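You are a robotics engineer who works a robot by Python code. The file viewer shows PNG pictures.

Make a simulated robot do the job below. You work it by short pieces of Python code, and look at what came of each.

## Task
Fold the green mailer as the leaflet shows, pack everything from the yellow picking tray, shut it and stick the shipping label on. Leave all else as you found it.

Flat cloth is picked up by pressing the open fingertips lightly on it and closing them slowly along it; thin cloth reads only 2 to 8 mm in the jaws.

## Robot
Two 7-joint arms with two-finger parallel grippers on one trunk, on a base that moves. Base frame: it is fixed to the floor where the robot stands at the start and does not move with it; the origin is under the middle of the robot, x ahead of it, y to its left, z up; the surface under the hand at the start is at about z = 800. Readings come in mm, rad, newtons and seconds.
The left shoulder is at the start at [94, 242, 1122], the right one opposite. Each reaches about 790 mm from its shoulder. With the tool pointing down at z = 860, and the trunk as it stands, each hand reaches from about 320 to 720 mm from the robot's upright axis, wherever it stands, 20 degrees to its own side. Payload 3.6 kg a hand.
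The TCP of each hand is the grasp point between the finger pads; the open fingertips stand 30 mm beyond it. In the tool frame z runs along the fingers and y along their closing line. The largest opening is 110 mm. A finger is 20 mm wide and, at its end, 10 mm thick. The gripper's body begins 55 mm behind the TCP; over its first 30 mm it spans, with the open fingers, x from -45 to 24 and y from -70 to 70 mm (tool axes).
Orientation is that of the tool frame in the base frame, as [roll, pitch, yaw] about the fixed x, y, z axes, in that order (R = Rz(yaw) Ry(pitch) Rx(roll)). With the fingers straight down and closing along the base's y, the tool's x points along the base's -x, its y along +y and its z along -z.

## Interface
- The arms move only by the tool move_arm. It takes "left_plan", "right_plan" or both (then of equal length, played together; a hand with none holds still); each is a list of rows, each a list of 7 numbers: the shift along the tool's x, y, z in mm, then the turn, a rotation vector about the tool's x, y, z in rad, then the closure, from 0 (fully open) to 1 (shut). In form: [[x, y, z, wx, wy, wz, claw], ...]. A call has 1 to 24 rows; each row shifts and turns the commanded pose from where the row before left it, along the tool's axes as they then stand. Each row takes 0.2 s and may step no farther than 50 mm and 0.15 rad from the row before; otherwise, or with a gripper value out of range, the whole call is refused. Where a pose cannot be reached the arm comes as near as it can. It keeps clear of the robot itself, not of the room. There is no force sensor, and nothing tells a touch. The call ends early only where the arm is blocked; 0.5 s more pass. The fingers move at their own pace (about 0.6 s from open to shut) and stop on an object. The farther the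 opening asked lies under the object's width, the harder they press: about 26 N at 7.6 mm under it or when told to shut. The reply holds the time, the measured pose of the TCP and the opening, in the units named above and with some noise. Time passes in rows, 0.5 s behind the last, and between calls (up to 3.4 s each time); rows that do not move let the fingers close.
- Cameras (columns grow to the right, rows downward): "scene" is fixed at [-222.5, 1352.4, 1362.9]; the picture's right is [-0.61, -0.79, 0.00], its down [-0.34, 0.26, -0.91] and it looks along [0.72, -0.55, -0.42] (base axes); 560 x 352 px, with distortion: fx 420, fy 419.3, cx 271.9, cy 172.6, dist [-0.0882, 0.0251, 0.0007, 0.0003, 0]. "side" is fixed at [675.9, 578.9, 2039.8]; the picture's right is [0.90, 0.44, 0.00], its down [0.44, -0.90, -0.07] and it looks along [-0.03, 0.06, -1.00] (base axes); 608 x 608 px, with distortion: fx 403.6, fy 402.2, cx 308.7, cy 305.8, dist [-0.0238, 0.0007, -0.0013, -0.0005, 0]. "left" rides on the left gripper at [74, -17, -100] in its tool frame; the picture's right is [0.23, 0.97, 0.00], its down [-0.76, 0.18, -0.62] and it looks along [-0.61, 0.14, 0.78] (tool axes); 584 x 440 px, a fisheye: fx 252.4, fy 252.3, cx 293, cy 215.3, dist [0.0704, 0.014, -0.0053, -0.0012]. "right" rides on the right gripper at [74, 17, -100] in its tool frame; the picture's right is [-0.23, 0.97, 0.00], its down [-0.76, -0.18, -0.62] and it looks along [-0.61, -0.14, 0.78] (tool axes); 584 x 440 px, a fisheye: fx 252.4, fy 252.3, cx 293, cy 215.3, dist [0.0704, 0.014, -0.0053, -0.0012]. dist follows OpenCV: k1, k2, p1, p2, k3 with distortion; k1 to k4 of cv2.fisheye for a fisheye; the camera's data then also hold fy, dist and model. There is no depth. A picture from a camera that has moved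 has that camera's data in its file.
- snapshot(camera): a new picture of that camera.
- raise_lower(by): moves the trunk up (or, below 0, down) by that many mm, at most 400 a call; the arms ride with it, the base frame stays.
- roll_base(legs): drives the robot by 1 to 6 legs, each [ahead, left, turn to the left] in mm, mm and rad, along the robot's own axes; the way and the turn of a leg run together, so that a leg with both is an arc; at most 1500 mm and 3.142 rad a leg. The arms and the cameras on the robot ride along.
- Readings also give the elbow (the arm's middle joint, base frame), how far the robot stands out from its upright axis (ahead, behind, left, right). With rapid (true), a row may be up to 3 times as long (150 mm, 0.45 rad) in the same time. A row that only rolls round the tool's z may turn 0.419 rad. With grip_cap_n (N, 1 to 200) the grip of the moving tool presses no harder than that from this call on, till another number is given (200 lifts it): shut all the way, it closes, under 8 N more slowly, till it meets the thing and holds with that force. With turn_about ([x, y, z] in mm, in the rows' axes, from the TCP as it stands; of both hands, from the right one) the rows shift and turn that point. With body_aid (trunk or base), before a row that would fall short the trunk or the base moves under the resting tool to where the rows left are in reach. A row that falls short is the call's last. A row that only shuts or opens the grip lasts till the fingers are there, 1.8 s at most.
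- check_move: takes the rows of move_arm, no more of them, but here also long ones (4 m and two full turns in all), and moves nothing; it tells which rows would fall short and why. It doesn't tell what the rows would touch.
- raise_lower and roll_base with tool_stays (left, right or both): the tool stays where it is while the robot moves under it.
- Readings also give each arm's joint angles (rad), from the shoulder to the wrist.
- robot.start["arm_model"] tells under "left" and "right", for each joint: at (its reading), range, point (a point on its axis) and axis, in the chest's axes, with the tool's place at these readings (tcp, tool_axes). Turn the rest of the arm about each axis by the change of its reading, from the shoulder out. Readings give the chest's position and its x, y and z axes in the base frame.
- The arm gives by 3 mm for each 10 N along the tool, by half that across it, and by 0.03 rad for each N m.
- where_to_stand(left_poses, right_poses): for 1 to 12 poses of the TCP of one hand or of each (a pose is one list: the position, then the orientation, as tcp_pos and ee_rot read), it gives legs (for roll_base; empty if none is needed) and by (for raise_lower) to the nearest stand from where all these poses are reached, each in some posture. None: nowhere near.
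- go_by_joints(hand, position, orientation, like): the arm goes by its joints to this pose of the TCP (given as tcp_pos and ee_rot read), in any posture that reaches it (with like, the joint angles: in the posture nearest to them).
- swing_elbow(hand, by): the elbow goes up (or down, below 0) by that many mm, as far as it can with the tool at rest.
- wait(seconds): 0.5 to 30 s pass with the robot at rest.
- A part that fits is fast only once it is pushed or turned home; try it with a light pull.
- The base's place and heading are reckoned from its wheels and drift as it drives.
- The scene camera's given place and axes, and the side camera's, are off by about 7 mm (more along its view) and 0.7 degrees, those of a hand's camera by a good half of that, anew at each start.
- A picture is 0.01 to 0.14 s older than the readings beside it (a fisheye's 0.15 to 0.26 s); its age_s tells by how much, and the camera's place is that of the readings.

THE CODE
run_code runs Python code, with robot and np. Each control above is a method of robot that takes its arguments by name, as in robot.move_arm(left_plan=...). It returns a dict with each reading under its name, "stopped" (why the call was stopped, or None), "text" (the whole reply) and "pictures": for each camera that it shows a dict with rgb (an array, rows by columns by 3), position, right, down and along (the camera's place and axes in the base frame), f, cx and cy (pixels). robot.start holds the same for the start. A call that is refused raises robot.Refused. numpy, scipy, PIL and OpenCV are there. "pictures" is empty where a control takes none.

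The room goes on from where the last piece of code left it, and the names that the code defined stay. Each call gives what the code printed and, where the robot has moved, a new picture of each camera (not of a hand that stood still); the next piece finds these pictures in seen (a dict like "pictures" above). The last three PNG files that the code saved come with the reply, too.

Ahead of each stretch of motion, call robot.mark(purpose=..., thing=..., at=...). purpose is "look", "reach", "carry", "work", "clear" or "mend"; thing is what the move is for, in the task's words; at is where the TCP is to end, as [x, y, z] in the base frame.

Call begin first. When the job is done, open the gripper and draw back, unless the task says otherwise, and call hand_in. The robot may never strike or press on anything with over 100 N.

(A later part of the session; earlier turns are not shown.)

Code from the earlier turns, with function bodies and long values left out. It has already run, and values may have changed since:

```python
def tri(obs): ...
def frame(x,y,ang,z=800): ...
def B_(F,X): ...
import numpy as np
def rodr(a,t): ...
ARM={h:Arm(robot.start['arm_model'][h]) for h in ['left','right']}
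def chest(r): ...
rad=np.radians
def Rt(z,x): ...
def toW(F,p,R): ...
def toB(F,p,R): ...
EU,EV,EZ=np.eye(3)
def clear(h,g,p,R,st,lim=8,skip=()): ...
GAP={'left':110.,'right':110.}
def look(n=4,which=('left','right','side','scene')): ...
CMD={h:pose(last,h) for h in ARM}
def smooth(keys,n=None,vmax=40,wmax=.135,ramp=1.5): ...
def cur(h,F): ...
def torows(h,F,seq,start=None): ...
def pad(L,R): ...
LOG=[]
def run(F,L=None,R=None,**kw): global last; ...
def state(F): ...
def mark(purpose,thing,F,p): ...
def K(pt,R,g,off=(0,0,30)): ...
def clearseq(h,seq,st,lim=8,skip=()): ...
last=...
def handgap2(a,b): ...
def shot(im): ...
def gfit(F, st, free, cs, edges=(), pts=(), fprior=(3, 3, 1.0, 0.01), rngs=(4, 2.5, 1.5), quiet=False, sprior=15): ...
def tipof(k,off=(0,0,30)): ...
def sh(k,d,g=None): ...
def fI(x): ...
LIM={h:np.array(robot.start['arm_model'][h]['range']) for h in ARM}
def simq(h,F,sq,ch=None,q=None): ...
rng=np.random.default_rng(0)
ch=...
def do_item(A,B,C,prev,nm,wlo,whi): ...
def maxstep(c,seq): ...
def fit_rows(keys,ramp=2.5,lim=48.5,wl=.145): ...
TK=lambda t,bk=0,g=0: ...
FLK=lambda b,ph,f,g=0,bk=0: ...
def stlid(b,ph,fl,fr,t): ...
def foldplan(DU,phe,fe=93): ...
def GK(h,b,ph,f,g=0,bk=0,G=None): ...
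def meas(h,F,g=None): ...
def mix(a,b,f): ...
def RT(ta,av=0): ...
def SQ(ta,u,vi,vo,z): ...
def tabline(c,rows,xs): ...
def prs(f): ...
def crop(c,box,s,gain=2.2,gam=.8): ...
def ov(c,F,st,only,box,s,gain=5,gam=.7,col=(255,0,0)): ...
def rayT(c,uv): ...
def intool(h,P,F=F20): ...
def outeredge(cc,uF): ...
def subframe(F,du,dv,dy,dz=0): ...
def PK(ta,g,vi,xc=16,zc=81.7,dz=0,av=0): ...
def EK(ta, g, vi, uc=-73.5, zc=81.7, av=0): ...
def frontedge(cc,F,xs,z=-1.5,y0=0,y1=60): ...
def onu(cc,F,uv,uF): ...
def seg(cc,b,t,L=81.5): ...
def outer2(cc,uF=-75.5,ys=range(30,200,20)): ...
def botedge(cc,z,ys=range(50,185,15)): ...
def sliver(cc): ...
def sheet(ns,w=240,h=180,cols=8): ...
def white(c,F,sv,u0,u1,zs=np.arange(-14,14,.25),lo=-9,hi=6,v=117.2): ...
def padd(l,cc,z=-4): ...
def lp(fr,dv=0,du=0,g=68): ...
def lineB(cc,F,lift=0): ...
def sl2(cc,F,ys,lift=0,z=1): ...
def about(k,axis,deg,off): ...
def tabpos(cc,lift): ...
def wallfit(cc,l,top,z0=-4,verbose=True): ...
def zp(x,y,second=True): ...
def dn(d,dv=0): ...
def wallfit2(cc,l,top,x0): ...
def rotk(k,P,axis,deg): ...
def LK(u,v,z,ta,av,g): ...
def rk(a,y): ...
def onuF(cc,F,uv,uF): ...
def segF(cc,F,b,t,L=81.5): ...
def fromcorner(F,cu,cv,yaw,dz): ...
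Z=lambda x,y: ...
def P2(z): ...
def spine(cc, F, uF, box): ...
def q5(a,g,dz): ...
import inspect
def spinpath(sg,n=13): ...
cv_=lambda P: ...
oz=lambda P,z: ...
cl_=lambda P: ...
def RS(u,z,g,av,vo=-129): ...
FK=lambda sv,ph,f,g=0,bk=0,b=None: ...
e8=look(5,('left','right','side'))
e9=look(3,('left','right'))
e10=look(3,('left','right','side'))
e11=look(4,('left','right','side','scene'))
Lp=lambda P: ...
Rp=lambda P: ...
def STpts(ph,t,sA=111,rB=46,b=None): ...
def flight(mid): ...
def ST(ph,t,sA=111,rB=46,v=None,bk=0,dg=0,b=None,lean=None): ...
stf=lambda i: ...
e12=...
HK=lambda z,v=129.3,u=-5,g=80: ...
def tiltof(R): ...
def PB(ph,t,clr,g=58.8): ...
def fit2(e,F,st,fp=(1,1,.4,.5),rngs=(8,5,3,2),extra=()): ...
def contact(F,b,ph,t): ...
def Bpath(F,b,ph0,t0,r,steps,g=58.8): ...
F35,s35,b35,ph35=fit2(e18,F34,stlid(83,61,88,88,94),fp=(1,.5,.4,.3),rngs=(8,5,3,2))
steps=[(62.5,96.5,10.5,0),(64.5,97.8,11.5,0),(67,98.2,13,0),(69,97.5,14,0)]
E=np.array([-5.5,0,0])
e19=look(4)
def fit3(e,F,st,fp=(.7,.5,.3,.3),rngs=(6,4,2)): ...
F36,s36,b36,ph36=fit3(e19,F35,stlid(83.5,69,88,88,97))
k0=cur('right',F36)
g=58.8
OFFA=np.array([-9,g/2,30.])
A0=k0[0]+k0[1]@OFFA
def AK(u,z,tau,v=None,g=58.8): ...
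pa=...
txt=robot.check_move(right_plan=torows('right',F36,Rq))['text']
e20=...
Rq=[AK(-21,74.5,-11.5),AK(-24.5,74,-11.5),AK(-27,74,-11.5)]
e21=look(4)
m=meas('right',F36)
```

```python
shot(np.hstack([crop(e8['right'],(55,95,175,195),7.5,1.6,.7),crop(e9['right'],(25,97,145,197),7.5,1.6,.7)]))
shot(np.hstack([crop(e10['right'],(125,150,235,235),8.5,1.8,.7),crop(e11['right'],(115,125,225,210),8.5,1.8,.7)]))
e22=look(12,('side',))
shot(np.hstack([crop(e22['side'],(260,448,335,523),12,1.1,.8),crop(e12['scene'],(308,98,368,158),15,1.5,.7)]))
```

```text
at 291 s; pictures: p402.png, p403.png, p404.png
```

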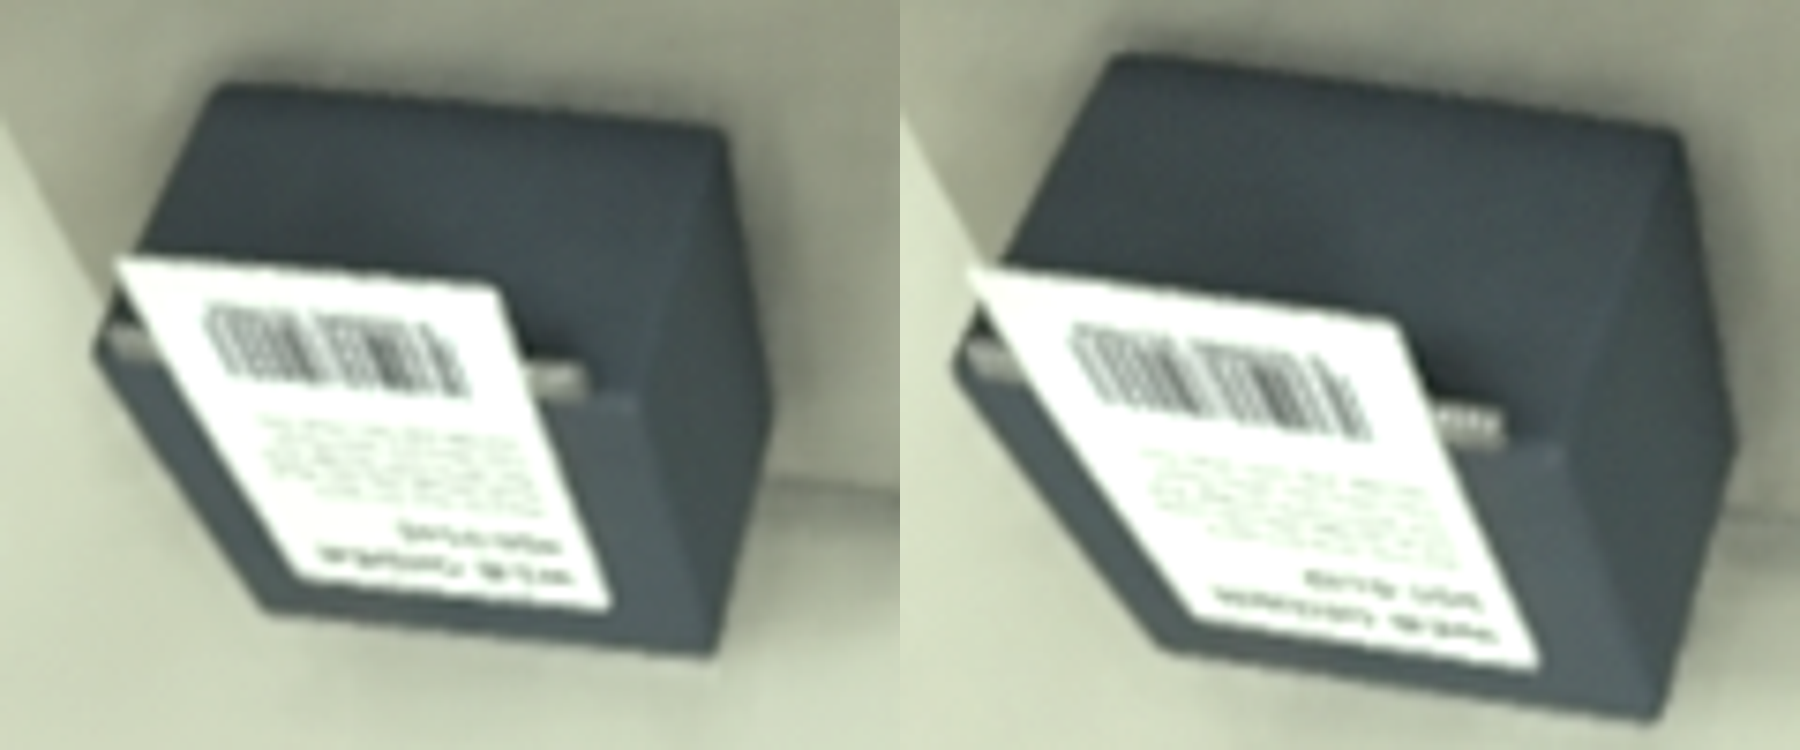

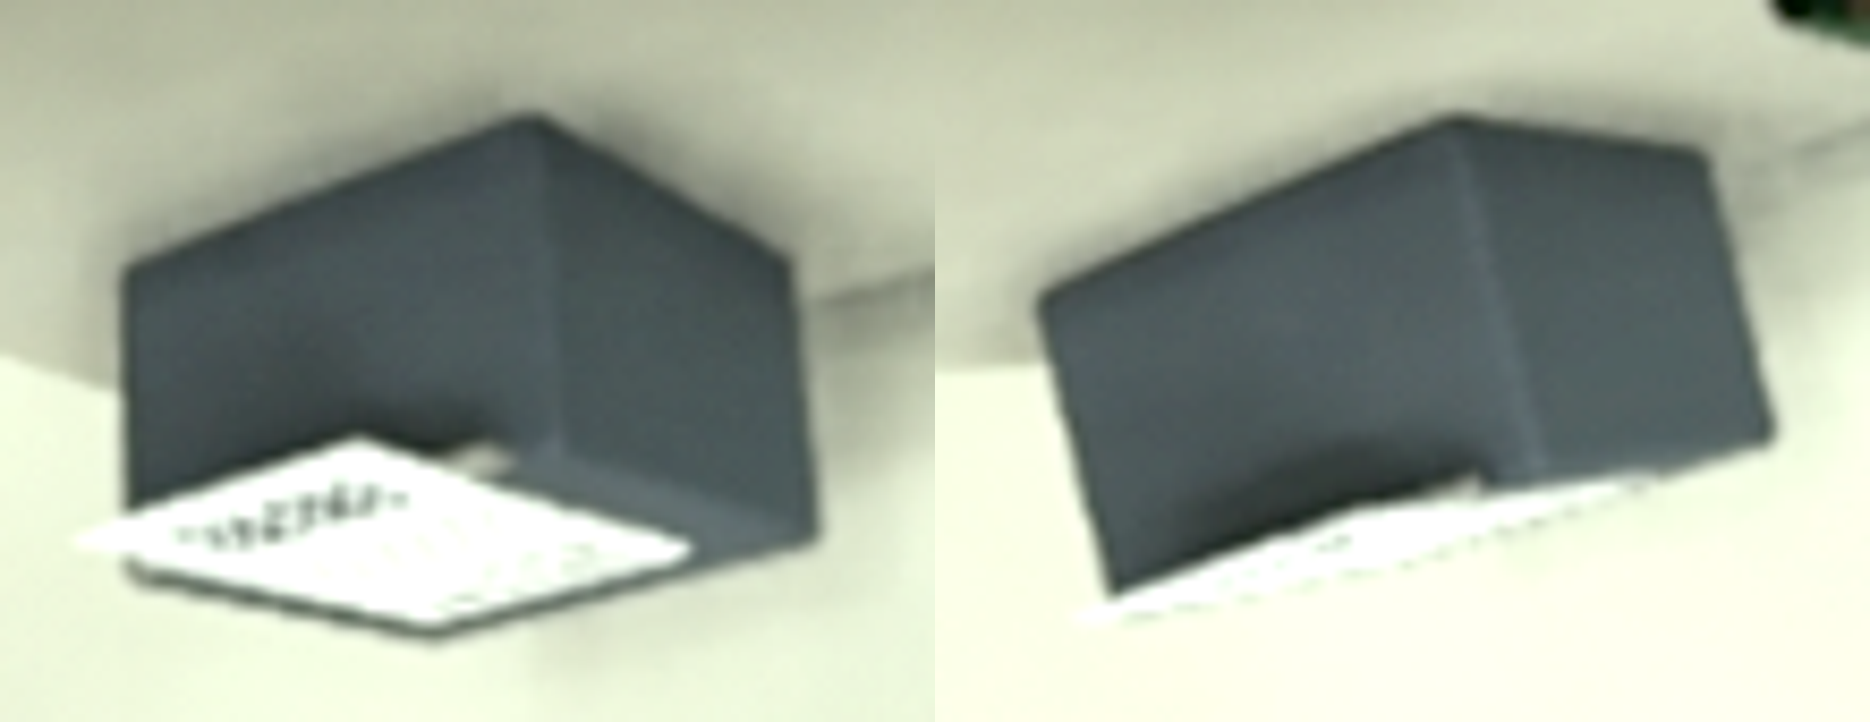

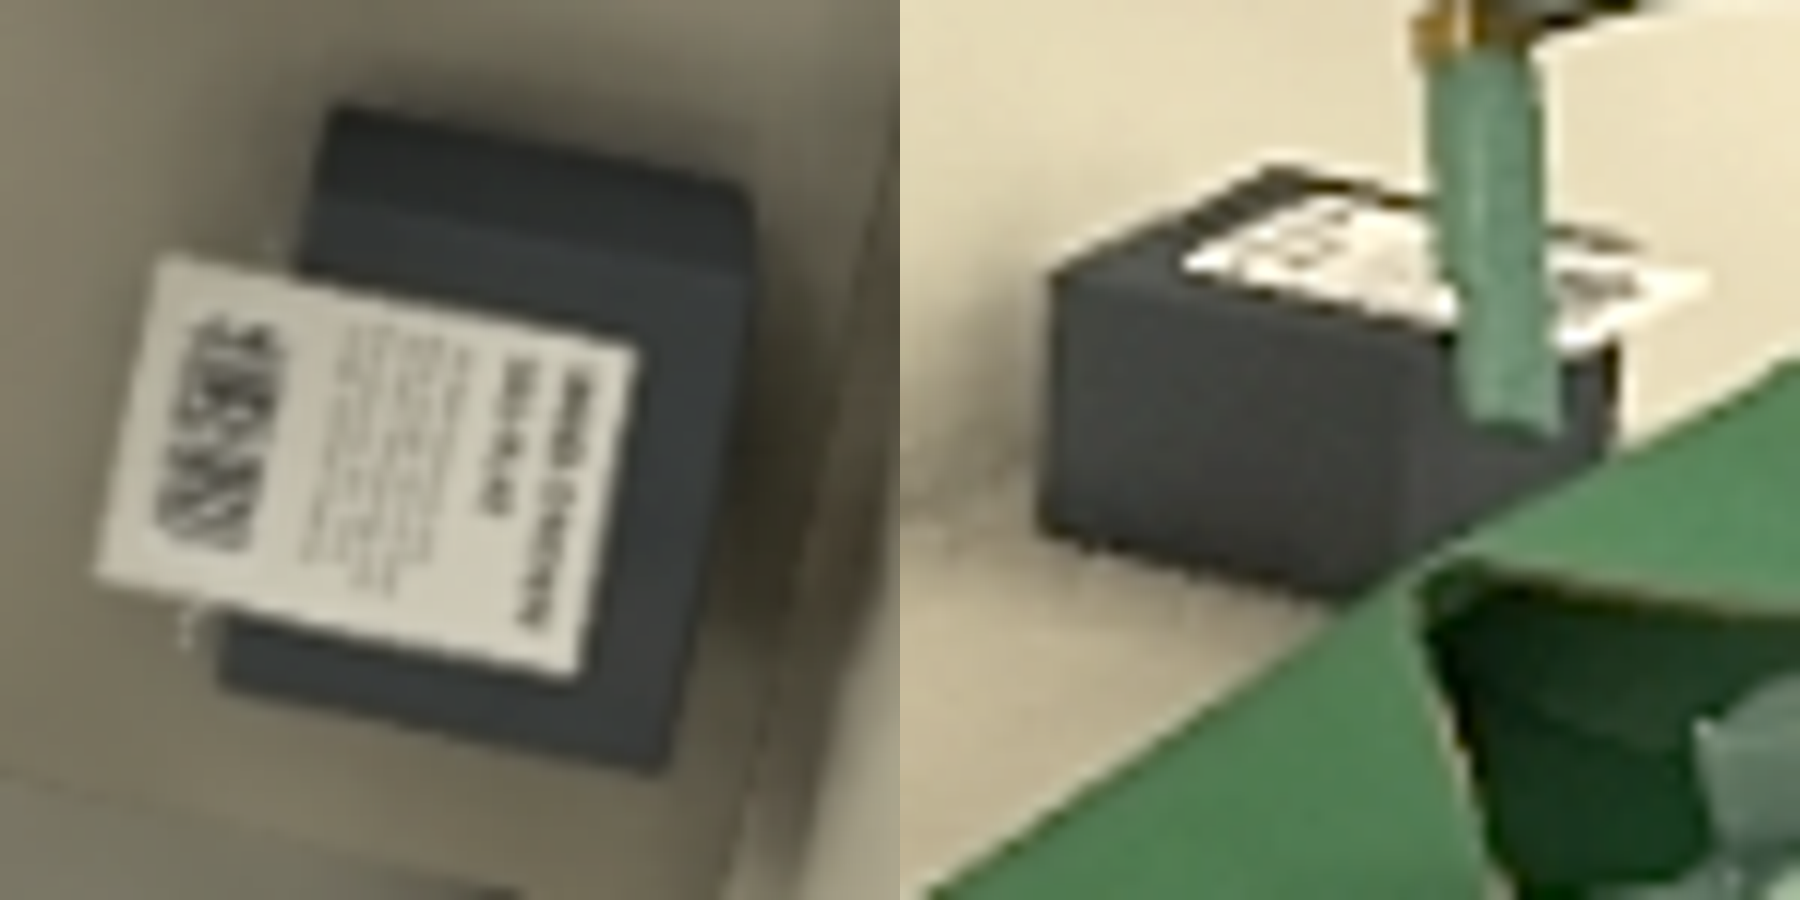

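```python
def px(box,s,dx=0): return lambda p:(np.array([p],float)-[dx,0])/s+box-.5
p8=px(np.array([55,95]),7.5); p9=px(np.array([25,97]),7.5,900); p10=px(np.array([125,150]),8.5); p11=px(np.array([115,125]),8.5,935); ps=px(np.array([260,448]),12); pc=px(np.array([308,98]),15,900)
R8,R9,R10,R11,SD,SC=e8['right'],e9['right'],e10['right'],e11['right'],e22['side'],e12['scene']
obs={'lab FL':[(R8,p8((498,290))),(R9,p9((1397,325))),(R10,p10((358,436))),(SD,ps((161,257))),(SC,pc((1578,350)))],
'lab FR':[(R8,p8((113,257))),(R9,p9((965,267))),(R10,p10((72,542))),(SD,ps((93,577))),(SC,pc((1715,273)))],
'lab BL':[(R8,p8((612,609))),(R9,p9((1540,668))),(R10,p10((697,548))),(SD,ps((640,350))),(SC,pc((1178,265)))],
'lab BR':[(R8,p8((298,576))),(R9,p9((1195,617))),(R10,p10((432,630))),(SD,ps((578,680)))],
'blk top FL':[(R8,p8((637,408))),(R9,p9((1562,452))),(R10,p10((555,447))),(SD,ps((312,195)))],
'blk top BL':[(R8,p8((718,660))),(R9,p9((1660,724))),(R10,p10((820,540))),(R11,p11((1778,440))),(SD,ps((752,280))),(SC,pc((1050,272)))],
'blk top FR':[(R8,p8((90,352))),(R9,p9((950,368))),(R10,p10((124,575))),(SD,ps((215,688)))],
'blk top BR':[(R8,p8((265,612))),(R9,p9((1160,650))),(R10,p10((432,645))),(SD,ps((665,777))),(SC,pc((1270,166)))],
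'blk bot FL':[(R8,p8((725,127))),(R9,p9((1683,130))),(R10,p10((532,112))),(R11,p11((1455,113))),(SD,ps((332,103)))],
'blk bot FR':[(R8,p8((217,85))),(R9,p9((1115,53))),(R10,p10((122,272))),(R11,p11((1037,298)))],
'bar L':[(R8,p8((590,382))),(R9,p9((1505,425))),(R10,p10((505,455))),(SD,ps((270,243)))]}
LP={}
for k,o in obs.items():
    X,e=tri(o); LP[k]=X; print(k,X.round(1),B_(F36,X).round(1),np.round(e,1))
a=(LP['lab BL']+LP['lab BR']-LP['lab FL']-LP['lab FR'])/2; w=(LP['lab FL']+LP['lab BL']-LP['lab FR']-LP['lab BR'])/2
print('len',np.linalg.norm(a),np.degrees(np.arctan2(a[1],a[0])),'wid',np.linalg.norm(w),np.degrees(np.arctan2(w[1],w[0]))-90,'box',F36['ang'],F36['o'])
print(last['text'])
```

```text
lab FL [753.6 198.  872.8] [ 108.  -335.8   73.4] [2.7 0.5 2.  1.5 0.4]
lab FR [772.3 125.  874.4] [ 105.  -411.1   74.9] [2.5 0.7 1.6 1.4 0.1]
lab BL [864.1 227.7 874.1] [ 222.4 -339.3   74.6] [2.5 0.6 1.6 0.7 2.2]
lab BR [884.2 153.5 875.8] [ 220.3 -416.    76.4] [2.5 1.4 2.8 1. ]
blk top FL [779.2 226.4 873.1] [ 140.8 -316.    73.6] [2.6 0.9 1.6 1.1]
blk top BL [880.9 253.5 873.5] [ 245.9 -319.4   74.1] [2.9 0.7 2.3 3.8 0.4 3.5]
blk top FR [809.9 114.2 872.5] [ 137.9 -432.3   73. ] [2.7 0.5 1.7 1.7]
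blk top BR [913.6 141.5 872.6] [ 245.  -436.1   73.2] [2.8 0.7 3.4 0.8 1.5]
blk bot FL [779.  226.4 803.4] [ 140.6 -316.     3.9] [2.  1.1 1.7 1.3 1.2]
blk bot FR [803.1 118.4 807. ] [ 132.5 -426.3    7.5] [2.  0.7 0.7 0.6]
bar L [775.3 215.9 873.7] [ 134.  -325.    74.2] [3.4 1.4 0.2 4.5]
len 114.92696538868766 14.646928742827125 wid 76.10496563798303 14.801503008101065 box 16.743731510291553 [553.36 488.47 799.47]
time_s: 290.7
left_tcp_pos: [507.6, 617.5, 913.4]
left_ee_rot: [3.139, 0.237, 1.86]
left_finger_gap: 80.0
left_joint angles: [1.719, 0.597, -1.566, 1.196, 2.232, -1.663, -0.466]
left_elbow: [215.2, 727.1, 1108.1]
right_tcp_pos: [514.5, 451.3, 917.3]
right_ee_rot: [-2.957, -0.43, 1.747]
right_finger_gap: 58.6
right_joint angles: [1.871, 0.031, -1.943, 0.925, -1.199, 1.347, -1.215]
right_elbow: [409.3, 141.7, 1141.4]
right joints allow a turn about the tool's z of: [4.363, -1.745]
trunk travel left (down, up): [-240.0, 523.0]
robot x, y, heading: [-35.8, 256.4, 0.259]
stands out: [678.0, 291.0, 458.0, 305.0]
chest position: [31.4, 273.0, 1129.6]
chest axes: [[0.946, 0.2526, -0.203], [-0.258, 0.9662, 0.0002], [0.1962, 0.0522, 0.9792]]
at 291 s; pictures: none, as the robot has not moved
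```

```python
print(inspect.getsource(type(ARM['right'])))
cF=(LP['lab FL']+LP['lab FR'])/2
FD=frame(cF[0],cF[1],14.7,F36['o'][2])   # origin under the label's front edge
def HR(pitch,yaw=0,side=1):
    z=np.array([np.cos(rad(pitch))*np.cos(rad(yaw)),np.cos(rad(pitch))*np.sin(rad(yaw)),-np.sin(rad(pitch))]); return Rt(z,side*np.array([-np.sin(rad(yaw)),np.cos(rad(yaw)),0]))
ch=chest(last); rng=np.random.default_rng(0)
def sols(F,k,n=40):
    out=[]
    for i in range(n):
        q=rng.uniform(LIM['right'][:,0],LIM['right'][:,1])*.7
        for it in range(4): q,e,er,P=ARM['right'].ik(*toW(F,k[0],k[1]),q,ch,center=.3)
        if e<1 and not any(np.abs(q-o[0]).max()<.6 for o in out): out.append((q,B_(F36,P[3]),B_(F36,P[5])))
    return out
for nm,F,k in (('pick',FD,K([20,0,75],HR(5),20)),('place',F36,K([-35,-19,100],HR(11),0))):
    for q,el,w in sols(F,k,16): print(nm,q.round(2),el.round(0),w.round(0))
```

```text
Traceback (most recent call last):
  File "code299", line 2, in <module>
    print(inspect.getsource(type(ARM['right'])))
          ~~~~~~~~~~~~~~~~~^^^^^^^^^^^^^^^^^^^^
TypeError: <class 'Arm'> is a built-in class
at 291 s; pictures: none, as the robot has not moved
```

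```python
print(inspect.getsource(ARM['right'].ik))
cF=(LP['lab FL']+LP['lab FR'])/2
FD=frame(cF[0],cF[1],14.7,F36['o'][2])   # origin under the label's front edge
def HR(pitch,yaw=0,side=1):
    z=np.array([np.cos(rad(pitch))*np.cos(rad(yaw)),np.cos(rad(pitch))*np.sin(rad(yaw)),-np.sin(rad(pitch))]); return Rt(z,side*np.array([-np.sin(rad(yaw)),np.cos(rad(yaw)),0]))
ch=chest(last); rng=np.random.default_rng(0)
def sols(F,k,n=40):
    out=[]
    for i in range(n):
        q=rng.uniform(LIM['right'][:,0],LIM['right'][:,1])*.7
        for it in range(4): q,e,er,P=ARM['right'].ik(*toW(F,k[0],k[1]),q,ch,center=.3)
        if e<1 and not any(np.abs(q-o[0]).max()<.6 for o in out): out.append((q,B_(F36,P[3]),B_(F36,P[5]),B_(F36,P[1])))
    return out
for nm,F,k in (('pick',FD,K([20,0,75],HR(5),20)),('place',F36,K([-35,-19,100],HR(11),0))):
    for q,el,w,s_ in sols(F,k,16): print(nm,q.round(2),el.round(0),w.round(0),s_.round(0))
```

```text
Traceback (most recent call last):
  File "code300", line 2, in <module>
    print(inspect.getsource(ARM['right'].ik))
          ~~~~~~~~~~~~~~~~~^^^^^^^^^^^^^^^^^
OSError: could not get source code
at 291 s; pictures: none, as the robot has not moved
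```

```python
cF=(LP['lab FL']+LP['lab FR'])/2
FD=frame(cF[0],cF[1],14.7,F36['o'][2])   # origin under the label's front edge
def HR(pitch,yaw=0,side=1):
    z=np.array([np.cos(rad(pitch))*np.cos(rad(yaw)),np.cos(rad(pitch))*np.sin(rad(yaw)),-np.sin(rad(pitch))]); return Rt(z,side*np.array([-np.sin(rad(yaw)),np.cos(rad(yaw)),0]))
ch=chest(last); rng=np.random.default_rng(0)
def sols(F,k,n=40):
    out=[]
    for i in range(n):
        q=rng.uniform(LIM['right'][:,0],LIM['right'][:,1])*.7
        for it in range(4): q,e,er,P=ARM['right'].ik(*toW(F,k[0],k[1]),q,ch,center=.3)
        if e<1 and not any(np.abs(q-o[0]).max()<.6 for o in out): out.append((q,B_(F36,P[3]),B_(F36,P[5]),B_(F36,P[1])))
    return out
for nm,F,k in (('pick',FD,K([20,0,75],HR(5),20)),('place',F36,K([-35,-19,100],HR(11),0))):
    for q,el,w,s_ in sols(F,k,16): print(nm,q.round(2),el.round(0),w.round(0),s_.round(0))
```

```text
pick [ 0.72 -0.05  0.26  1.27 -2.71  0.42 -2.37] [-372. -295.   69.] [ -93. -366.   94.] [-551. -298.  326.]
pick [ 0.71  0.26 -0.19  1.27 -0.   -0.31  2.04] [-381. -377.   74.] [ -93. -366.   94.] [-551. -298.  326.]
pick [ 0.97 -0.4   0.95  1.26 -2.67  0.74  3.  ] [-330. -205.  124.] [ -92. -367.   93.] [-551. -298.  326.]
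pick [ 1.32  0.71 -1.6   1.27 -0.43 -0.79 -2.39] [-327. -487.  214.] [ -93. -366.   94.] [-551. -298.  326.]
pick [ 0.74 -0.12  0.36  1.27  0.71 -0.46  0.82] [-368. -277.   73.] [ -93. -366.   94.] [-551. -298.  326.]
pick [ 0.82  0.5  -0.62  1.27  2.47  0.43 -0.39] [-372. -439.  110.] [ -93. -366.   94.] [-551. -298.  326.]
place [ 0.42 -0.3  -0.69  1.66 -0.69 -1.06  2.65] [-463. -190.   45.] [-251.  -19.  142.] [-551. -298.  326.]
place [ 1.29  0.09 -1.65  1.66  0.3  -1.9  -2.46] [-275. -305.  177.] [-251.  -19.  142.] [-551. -298.  326.]
place [ 0.66 -0.08 -0.97  1.66  1.94  1.4  -0.93] [-398. -253.   56.] [-251.  -19.  142.] [-551. -298.  326.]
at 291 s; pictures: none, as the robot has not moved
```

```python
A_=ARM['right']; print([a for a in dir(A_) if not a.startswith('__')]); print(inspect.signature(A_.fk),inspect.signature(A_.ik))
q0=np.array(last['right_joint angles']); o=A_.fk(q0,ch); print([np.shape(x) for x in o]); print(B_(F36,o[0]),meas('right',F36)[0])
```

```text
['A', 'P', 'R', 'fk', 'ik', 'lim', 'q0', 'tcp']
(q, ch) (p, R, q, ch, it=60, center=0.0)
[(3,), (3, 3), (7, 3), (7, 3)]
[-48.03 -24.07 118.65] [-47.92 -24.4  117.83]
at 291 s; pictures: none, as the robot has not moved
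```

```python
r0=cur('right',F36); l0=cur('left',F36)
def RU(du,dv,dz,tau,g):
    R=rodr(-EV,rad(tau-tiltof(r0[1])))@r0[1]; return K(tipof(r0)+[du,dv,dz],R,g)
Rq=[RU(2.5,0,6,-11.5,58.8),RU(3,-4,18,-9,58.8),RU(2,-16,38,-3,50),RU(0,-32,54,3,42),RU(-1,-42,60,6,36)]
RL2=Rt([.40,-.30,-.866],[0.25,1,0])
lh=K([22,92,138],RL2,0)
Lq=[l0,sh(l0,[0,0,8])]+smooth([sh(l0,[0,0,8]),sh(l0,[2,-3,34],60),lh],n=5,ramp=1)
Lq=[(k[0],k[1],g) for k,g in zip(Lq,[80,80,80,66,44,22,0])]
Lq,Rq=pad(Lq,Rq)
stc={**stlid(88.7,90.5,88,88,87),'f':86}
print(maxstep(l0,Lq),maxstep(r0,Rq),[min(handgap2(a,b_).values()) for a,b_ in zip(Lq,Rq)])
clearseq('left',Lq[2:],stc,8); clearseq('right',Rq[1:],stc,6)
txt=robot.check_move(left_plan=torows('left',F36,Lq),right_plan=torows('right',F36,Rq))['text']; print(txt)
if 'every row' in txt and max(maxstep(l0,Lq)[1],maxstep(r0,Rq)[1])<.149:
    mark('clear','green mailer',F36,Rq[-1][0])
    run(F36,Lq,Rq)
    e23=look(5)
    shot(np.hstack([ov(e23['right'],F36,stc,('lid','f','sL'),(140,0,540,300),2.4,2.5,.7),crop(e23['right'],(140,0,540,300),2.4,2.5,.7)]))
    shot(crop(e23['left'],(60,0,500,300),3.6,2.5,.7))
    shot(np.hstack([ov(e23['side'],F36,stc,('lid','f','sL','sR'),(185,275,315,405),7,2.,.7),crop(e23['scene'],(280,110,400,220),8.28,2.2,.7)[:910]]))
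```

```text
(np.float64(24.740720757570262), np.float64(0.15634230140143834)) (np.float64(23.842388229786792), np.float64(0.10471975511965982)) [88, 93, 103, 115, 117, 106, 101]
every row is in reach
at 291 s; pictures: scene, side
```

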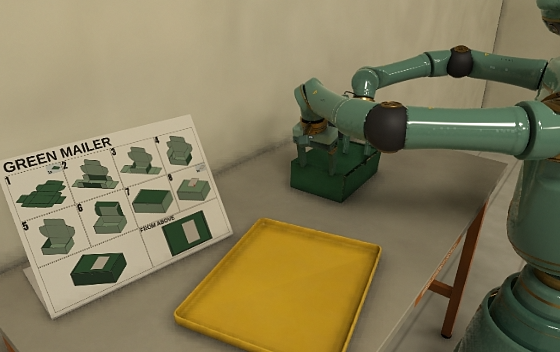

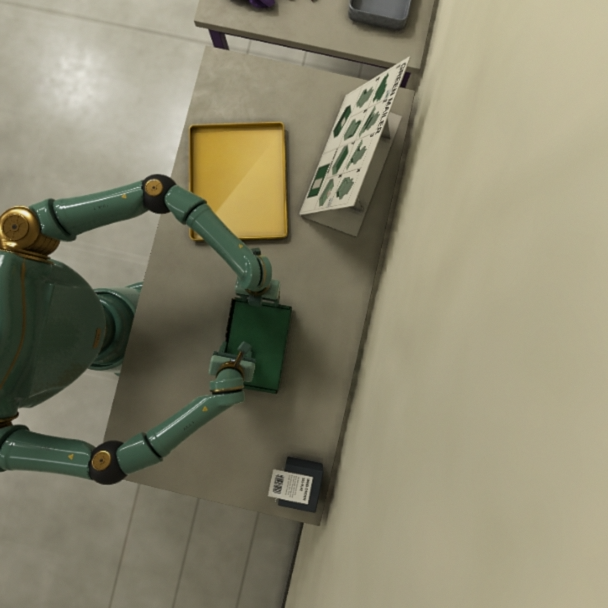

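```python
Lq=[l0,sh(l0,[0,0,8])]+smooth([sh(l0,[0,0,8]),sh(l0,[2,-3,34],60),lh],n=6,ramp=1)
Lq=[(k[0],k[1],g) for k,g in zip(Lq,[80,80,80,72,54,36,18,0])]
Rq=Rq[:5]; Lq,Rq=pad(Lq,Rq); print(maxstep(l0,Lq)); clearseq('left',Lq[2:],stc,8)
if maxstep(l0,Lq)[1]<.149:
    mark('clear','green mailer',F36,Rq[-1][0])
    run(F36,Lq,Rq)
    e23=look(5)
    shot(np.hstack([ov(e23['right'],F36,stc,('lid','f','sL'),(140,0,540,300),2.4,2.5,.7),crop(e23['right'],(140,0,540,300),2.4,2.5,.7)]))
    shot(crop(e23['left'],(60,0,500,300),3.6,2.5,.7))
    shot(np.hstack([ov(e23['side'],F36,stc,('lid','f','sL','sR'),(185,275,315,405),7,2.,.7),crop(e23['scene'],(280,110,400,220),8.28,2.2,.7)[:910]]))
```

```text
(np.float64(21.183687310024496), np.float64(0.1250738411211506))
left tip [ 21.1  92.2 138.9] err [-0.9  0.3  0.8] [-0.1 -0.1 -0.1] gap 0.1 q [ 1.73  0.72 -1.47  1.56  1.78 -1.32 -0.6 ] elb [-276.  362.  313.]
right tip [-57.5 -53.9 142.8] err [-1.6 -0.5 -0.8] [0.1 0.1 0.4] gap 35.8 q [ 2.09  0.28 -1.99  1.43 -1.3   1.01 -0.92] elb [-255. -368.  407.]
t 292.8 chest [32.3, 273.8, 1127.1]
at 293 s; pictures: scene, right, left, side, p405.png, p406.png, p407.png
```

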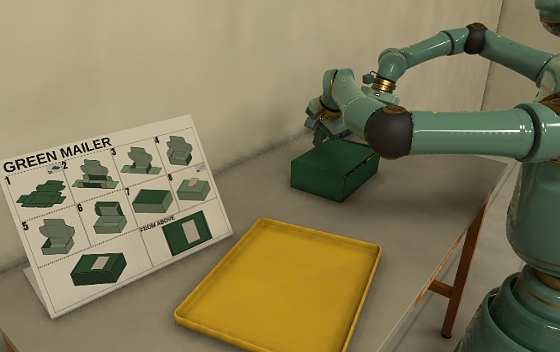

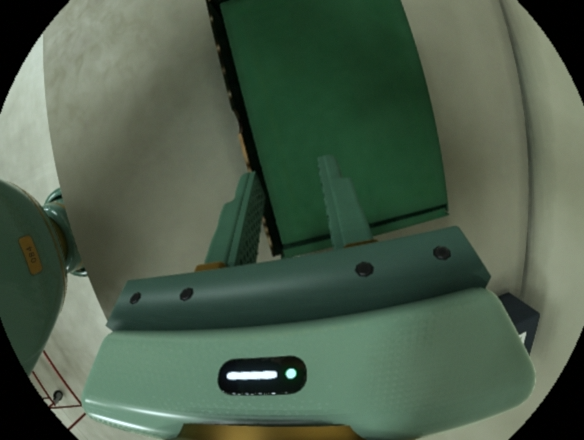

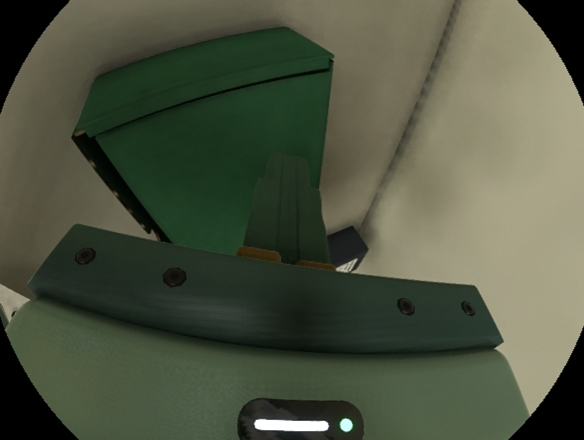

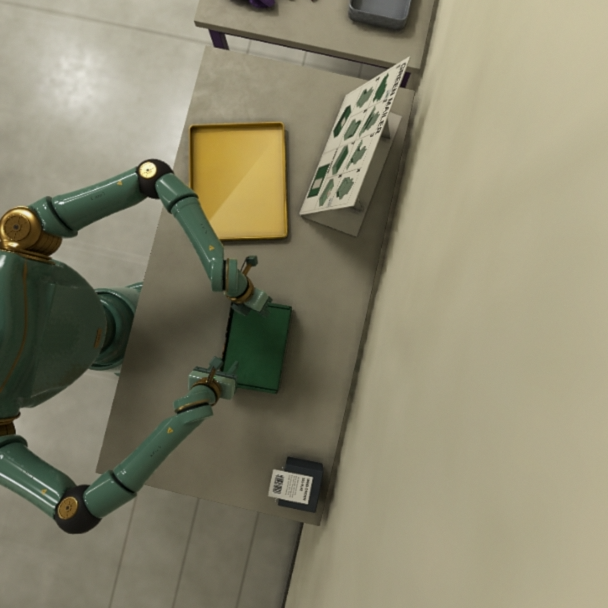

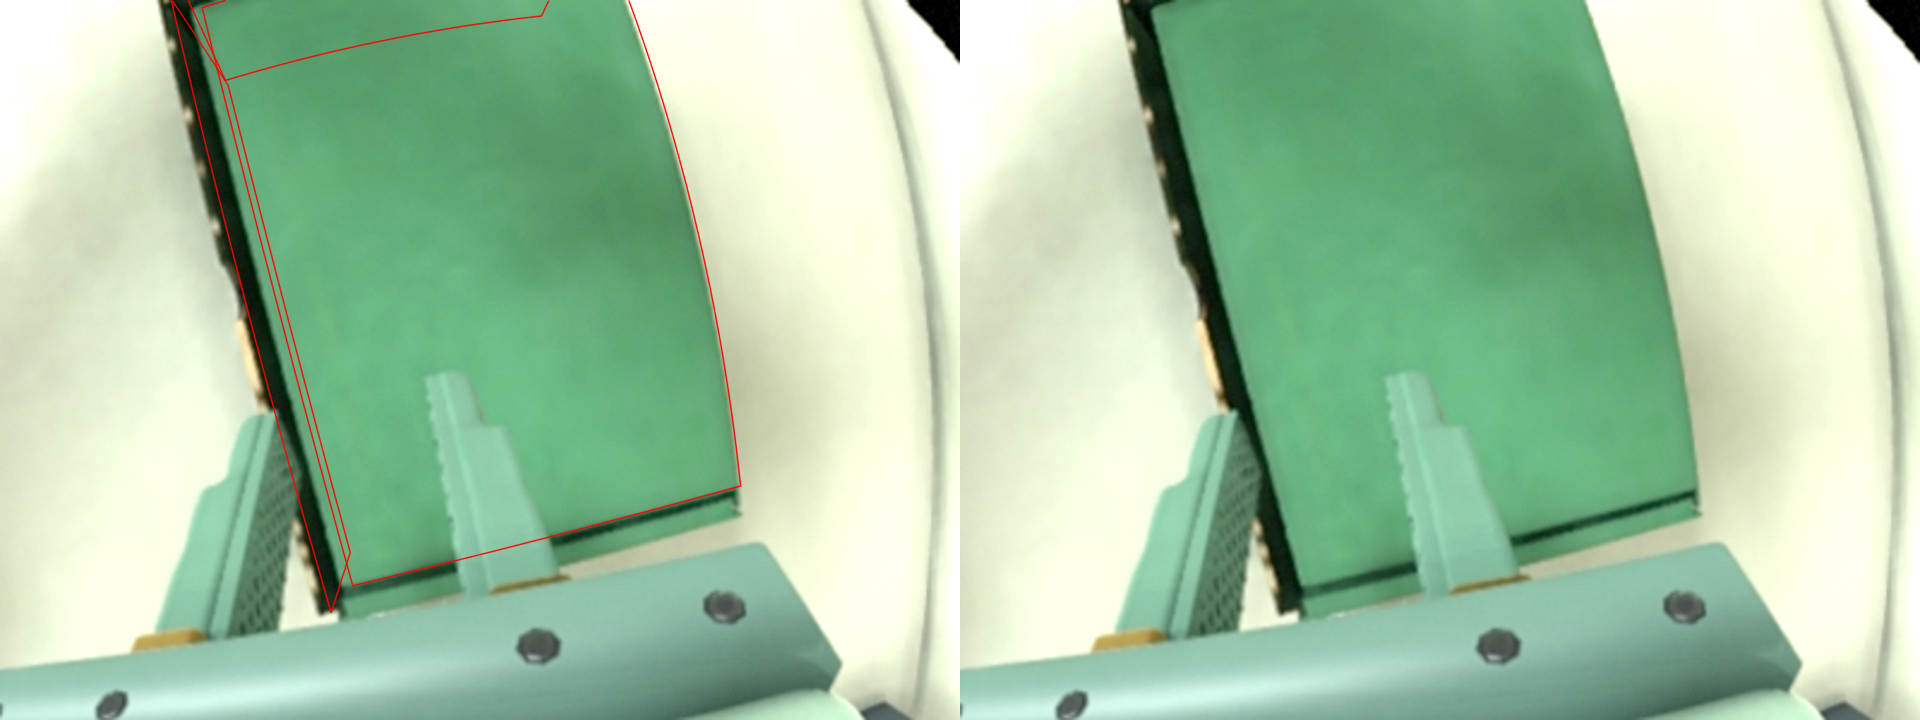

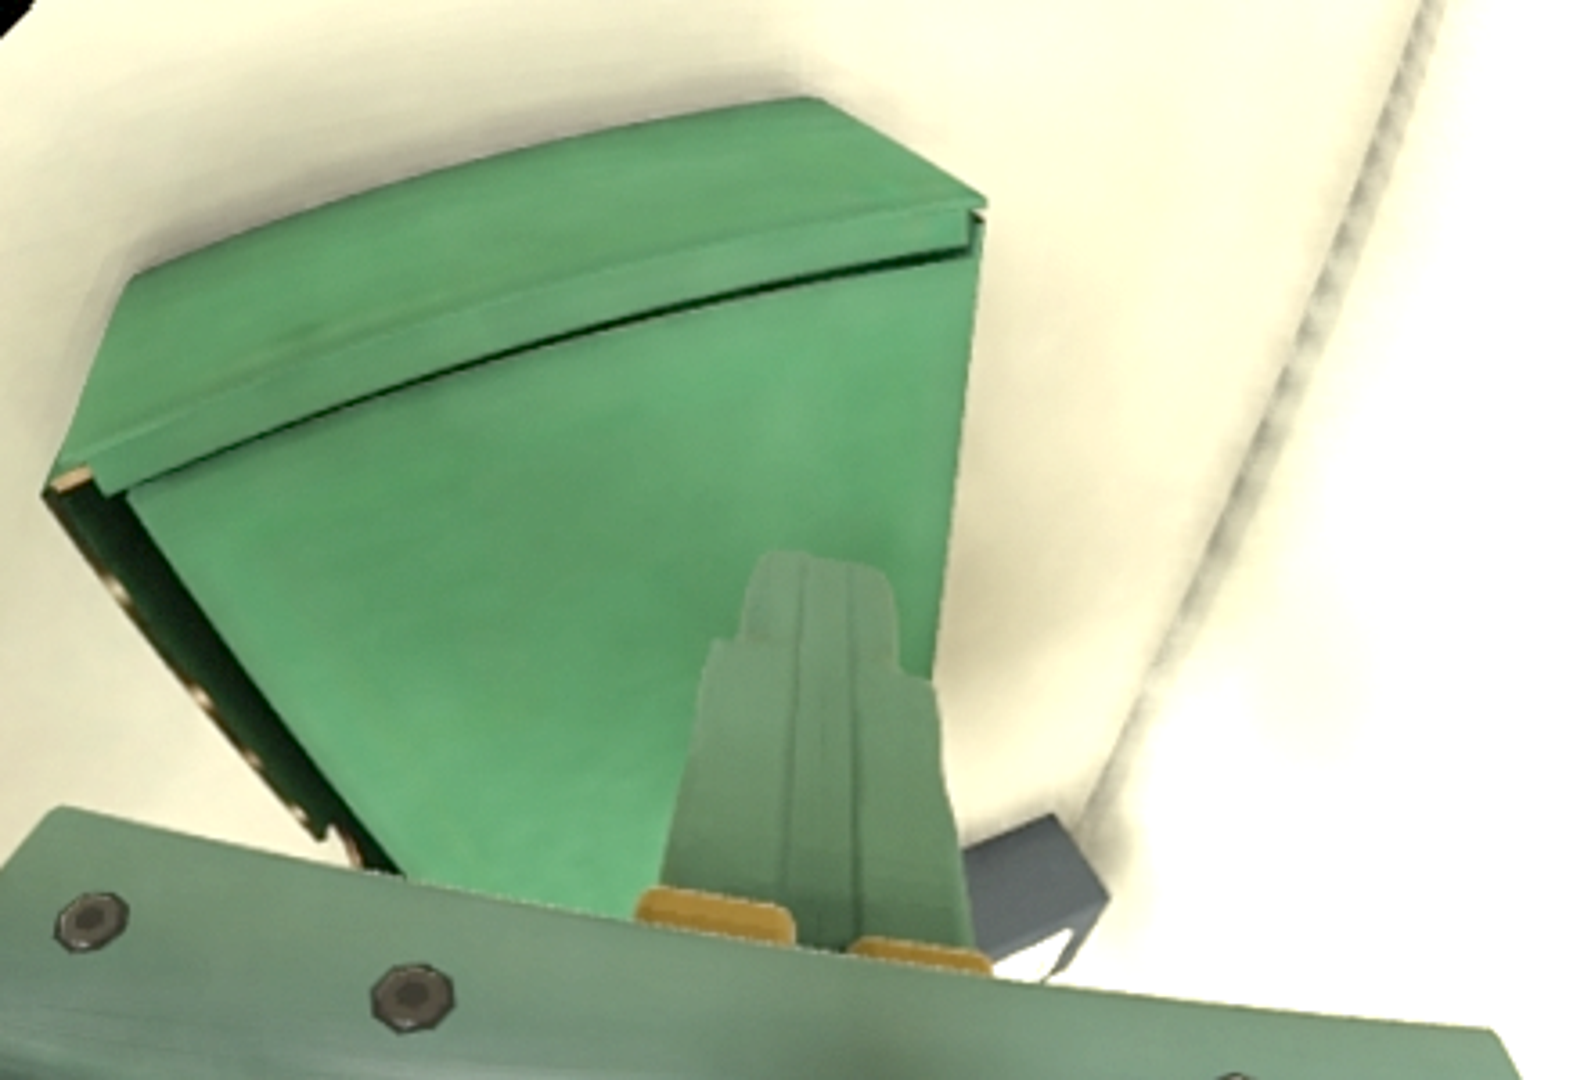

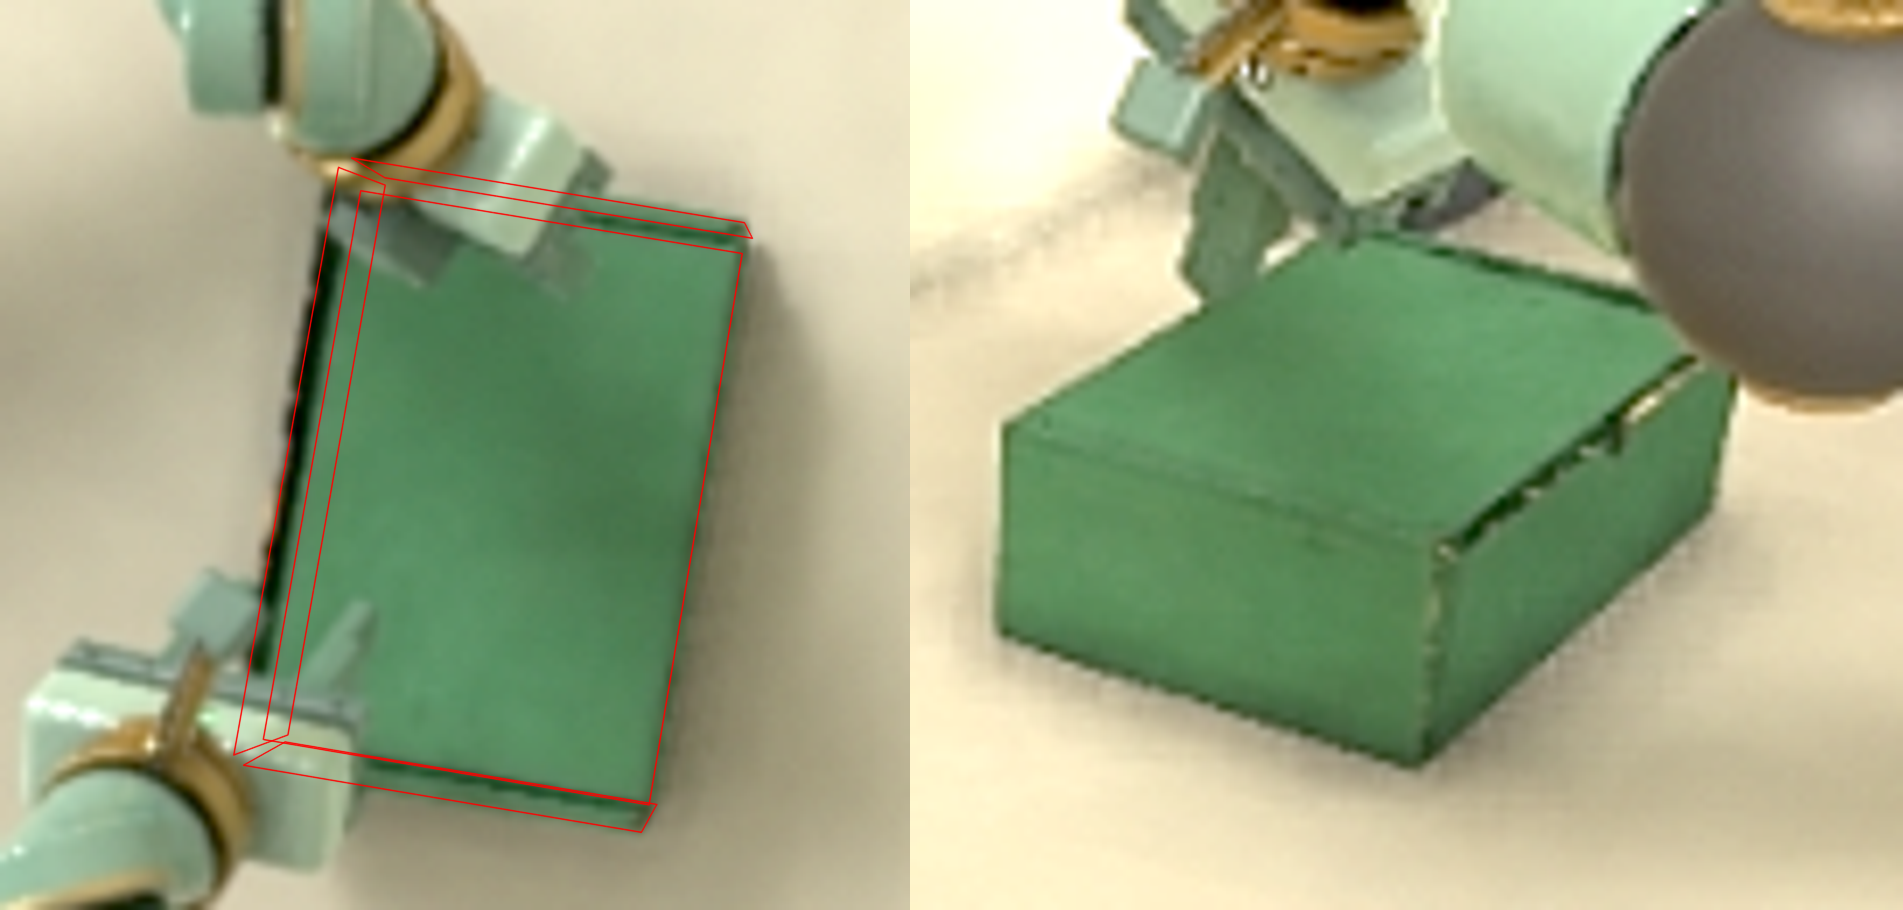

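```python
ch=chest(last); q0=np.array(last['right_joint angles'])
kp=K([-40,0,84],HR(7),26)
def iksol(F,k,seed,c=0.):
    q=np.array(seed,float)
    for it in range(3): q,e,er,P=A_.ik(*toW(F,k[0],k[1]),q,ch,center=c)
    return q,e,P
for seed in ([1.32,.71,-1.6,1.27,-.43,-.79,-2.39],[1.6,.7,-1.9,1.5,-.3,-1.0,-2.0]):
    q1,e,P=iksol(FD,kp,seed); print(q1.round(2),round(e,2),B_(F36,P[3]).round(0))
    JS=[]
    for f in np.linspace(0,1,13)[1:]:
        p,R,P,_=A_.fk(q0+(q1-q0)*f,ch); k=(*toB(F36,p,R),30); JS.append(k)
        print(round(f,2),tipof(k),k[1][:,2].round(2),'elb',B_(F36,P[3]).round(0),'wr',B_(F36,P[5]).round(0),clear('right',30,k[0],k[1],stc,25),min(handgap2(cur('left',F36),k).values()))
    print(maxstep(cur('right',F36),JS))
    print(robot.check_move(right_plan=torows('right',F36,JS))['text'])
```

```text
[ 1.31  0.89 -1.6   1.62 -0.27 -0.95 -2.5 ] 0.0 [-362. -528.  224.]
0.08 [-50.  -38.5 142.1] [ 0.13  0.57 -0.81] elb [-255. -384.  388.] wr [ -80. -164.  320.] [] 111
0.17 [-38.7 -30.8 144. ] [ 0.18  0.68 -0.71] elb [-256. -399.  368.] wr [ -79. -181.  300.] [] 112
0.25 [-23.8 -30.5 147.9] [ 0.25  0.76 -0.6 ] elb [-259. -414.  349.] wr [ -79. -198.  279.] [] 111
0.33 [ -5.9 -38.6 152. ] [ 0.34  0.81 -0.48] elb [-264. -428.  331.] wr [ -81. -216.  258.] [] 119
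0.42 [ 13.9 -55.5 154.8] [ 0.45  0.81 -0.38] elb [-271. -442.  313.] wr [ -84. -234.  238.] [] 132
0.5 [ 34.1 -81.4 154.9] [ 0.56  0.78 -0.28] elb [-280. -456.  296.] wr [ -90. -252.  217.] [] 151
0.58 [  52.8 -115.6  151.3] [ 0.68  0.71 -0.21] elb [-291. -469.  280.] wr [ -96. -271.  198.] [] 183
0.67 [  68.3 -157.4  143.8] [ 0.78  0.6  -0.16] elb [-302. -482.  265.] wr [-104. -289.  178.] [] 225
0.75 [  78.7 -205.6  132.5] [ 0.88  0.47 -0.12] elb [-316. -494.  252.] wr [-114. -308.  160.] [] 256
0.83 [  82.4 -258.6  117.9] [ 0.94  0.31 -0.11] elb [-330. -506.  241.] wr [-125. -327.  142.] [] 285
0.92 [  78.6 -314.6  101.3] [ 0.98  0.14 -0.11] elb [-346. -517.  231.] wr [-138. -346.  126.] [] 316
1.0 [  66.6 -372.    84. ] [ 0.99 -0.04 -0.12] elb [-362. -528.  224.] wr [-152. -364.  111.] [] 351
(np.float64(56.16410438761269), np.float64(0.22327733065429092))
every row is in reach
[ 1.6   0.84 -2.03  1.62 -0.2  -1.07 -2.21] 0.0 [-335. -520.  271.]
0.08 [-45.6 -45.8 140.4] [ 0.15  0.55 -0.82] elb [-256. -383.  394.] wr [ -79. -166.  321.] [] 113
0.17 [-31.2 -44.  139.6] [ 0.21  0.64 -0.74] elb [-258. -397.  381.] wr [ -77. -185.  302.] [] 122
0.25 [-14.5 -48.  140.2] [ 0.29  0.71 -0.64] elb [-261. -411.  368.] wr [ -78. -204.  282.] [] 124
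0.33 [  3.8 -58.7 141.2] [ 0.38  0.75 -0.55] elb [-265. -425.  355.] wr [ -79. -223.  262.] [] 135
0.42 [ 23.  -76.6 141.5] [ 0.48  0.75 -0.45] elb [-270. -438.  343.] wr [ -83. -242.  242.] [] 150
0.5 [  41.8 -101.9  140.1] [ 0.59  0.72 -0.37] elb [-276. -451.  331.] wr [ -88. -260.  221.] [] 172
0.58 [  58.7 -134.4  136.4] [ 0.7   0.65 -0.3 ] elb [-283. -464.  319.] wr [ -95. -278.  202.] [] 203
0.67 [  72.2 -173.6  130. ] [ 0.8   0.56 -0.24] elb [-292. -476.  308.] wr [-103. -296.  182.] [] 238
0.75 [  80.8 -218.3  121. ] [ 0.88  0.43 -0.19] elb [-301. -488.  298.] wr [-113. -314.  163.] [] 262
0.83 [  83.3 -267.4  109.8] [ 0.94  0.29 -0.16] elb [-312. -499.  288.] wr [-125. -331.  145.] [] 290
0.92 [  78.7 -319.2   97.1] [ 0.98  0.13 -0.14] elb [-323. -510.  279.] wr [-137. -348.  127.] [] 319
1.0 [  66.6 -372.    84. ] [ 0.99 -0.04 -0.12] elb [-335. -520.  271.] wr [-152. -364.  111.] [] 351
(np.float64(51.33197126257132), np.float64(0.20983387844952756))
every row is in reach
at 293 s; pictures: scene, side
```

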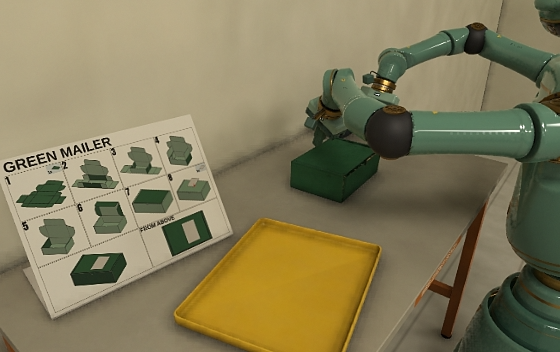

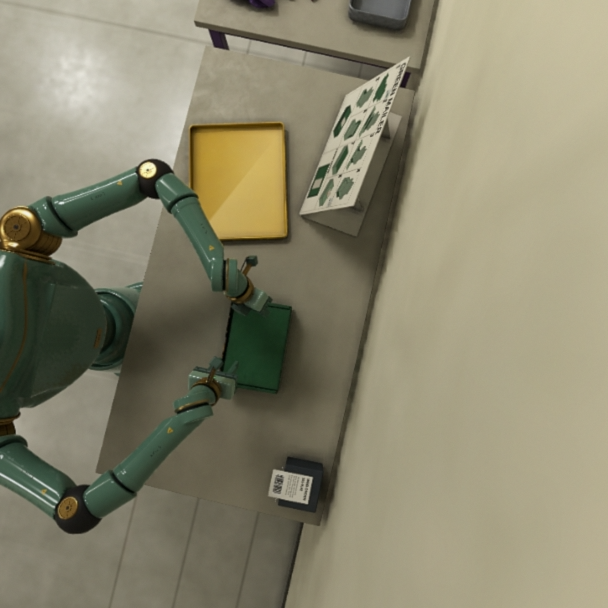

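```python
from scipy.spatial.transform import Rotation as Rot
kp=K([-50,0,86],HR(7),GAP['right'])
q1,e,P=iksol(FD,kp,[1.6,.8,-2.0,1.6,-.2,-1.05,-2.2]); print(q1.round(2),e)
pw,Rw=toW(FD,kp[0],kp[1]); rpy=Rot.from_matrix(Rw).as_euler('xyz'); print(pw.round(1),rpy.round(3))
mark('reach','shipping label',FD,kp[0])
last=robot.go_by_joints(hand='right',position=[float(x) for x in pw],orientation=[float(x) for x in rpy],like=[float(x) for x in q1])
print(last['stopped']); CMD['right']=(pw,Rw); LOG.append((dict(CMD),last)); state(FD)
e24=look(6,('right','side','left'))
segs=[(LP[a],LP[b_]) for a,b_ in (('lab FL','lab FR'),('lab FR','lab BR'),('lab BR','lab BL'),('lab BL','lab FL'),('blk top FL','blk top FR'),('blk top FL','blk top BL'),('blk top FL','blk bot FL'))]
shot(crop(e24['right'],(0,0,584,440),2.5,1.8,.7))
shot(np.hstack([crop(e24['side'],(170,420,340,540),6,1.3,.8)]))
```

```text
[ 1.6   0.87 -2.02  1.67 -0.2  -1.1  -2.23] 0.002072053715747894
[685.8 141.3 889.1] [1.69 0.   1.83]
None
left tip [-101.   463.4  140. ] err [0.1 1.3 1.9] [-0.3  0.1  0.2] gap 0.1 q [ 1.72  0.72 -1.47  1.56  1.78 -1.32 -0.6 ] elb [-404.  719.  311.]
right tip [-49.6  -0.2  86.2] err [ 0.4 -0.2  0.2] [-0.1 -0.1 -0.1] gap 35.8 q [ 1.61  0.87 -2.03  1.68 -0.19 -1.11 -2.22] elb [-438. -169.  273.]
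t 296.4 chest [32.3, 273.6, 1127.4]
at 296 s; pictures: scene, right, side, p408.png, p409.png
```

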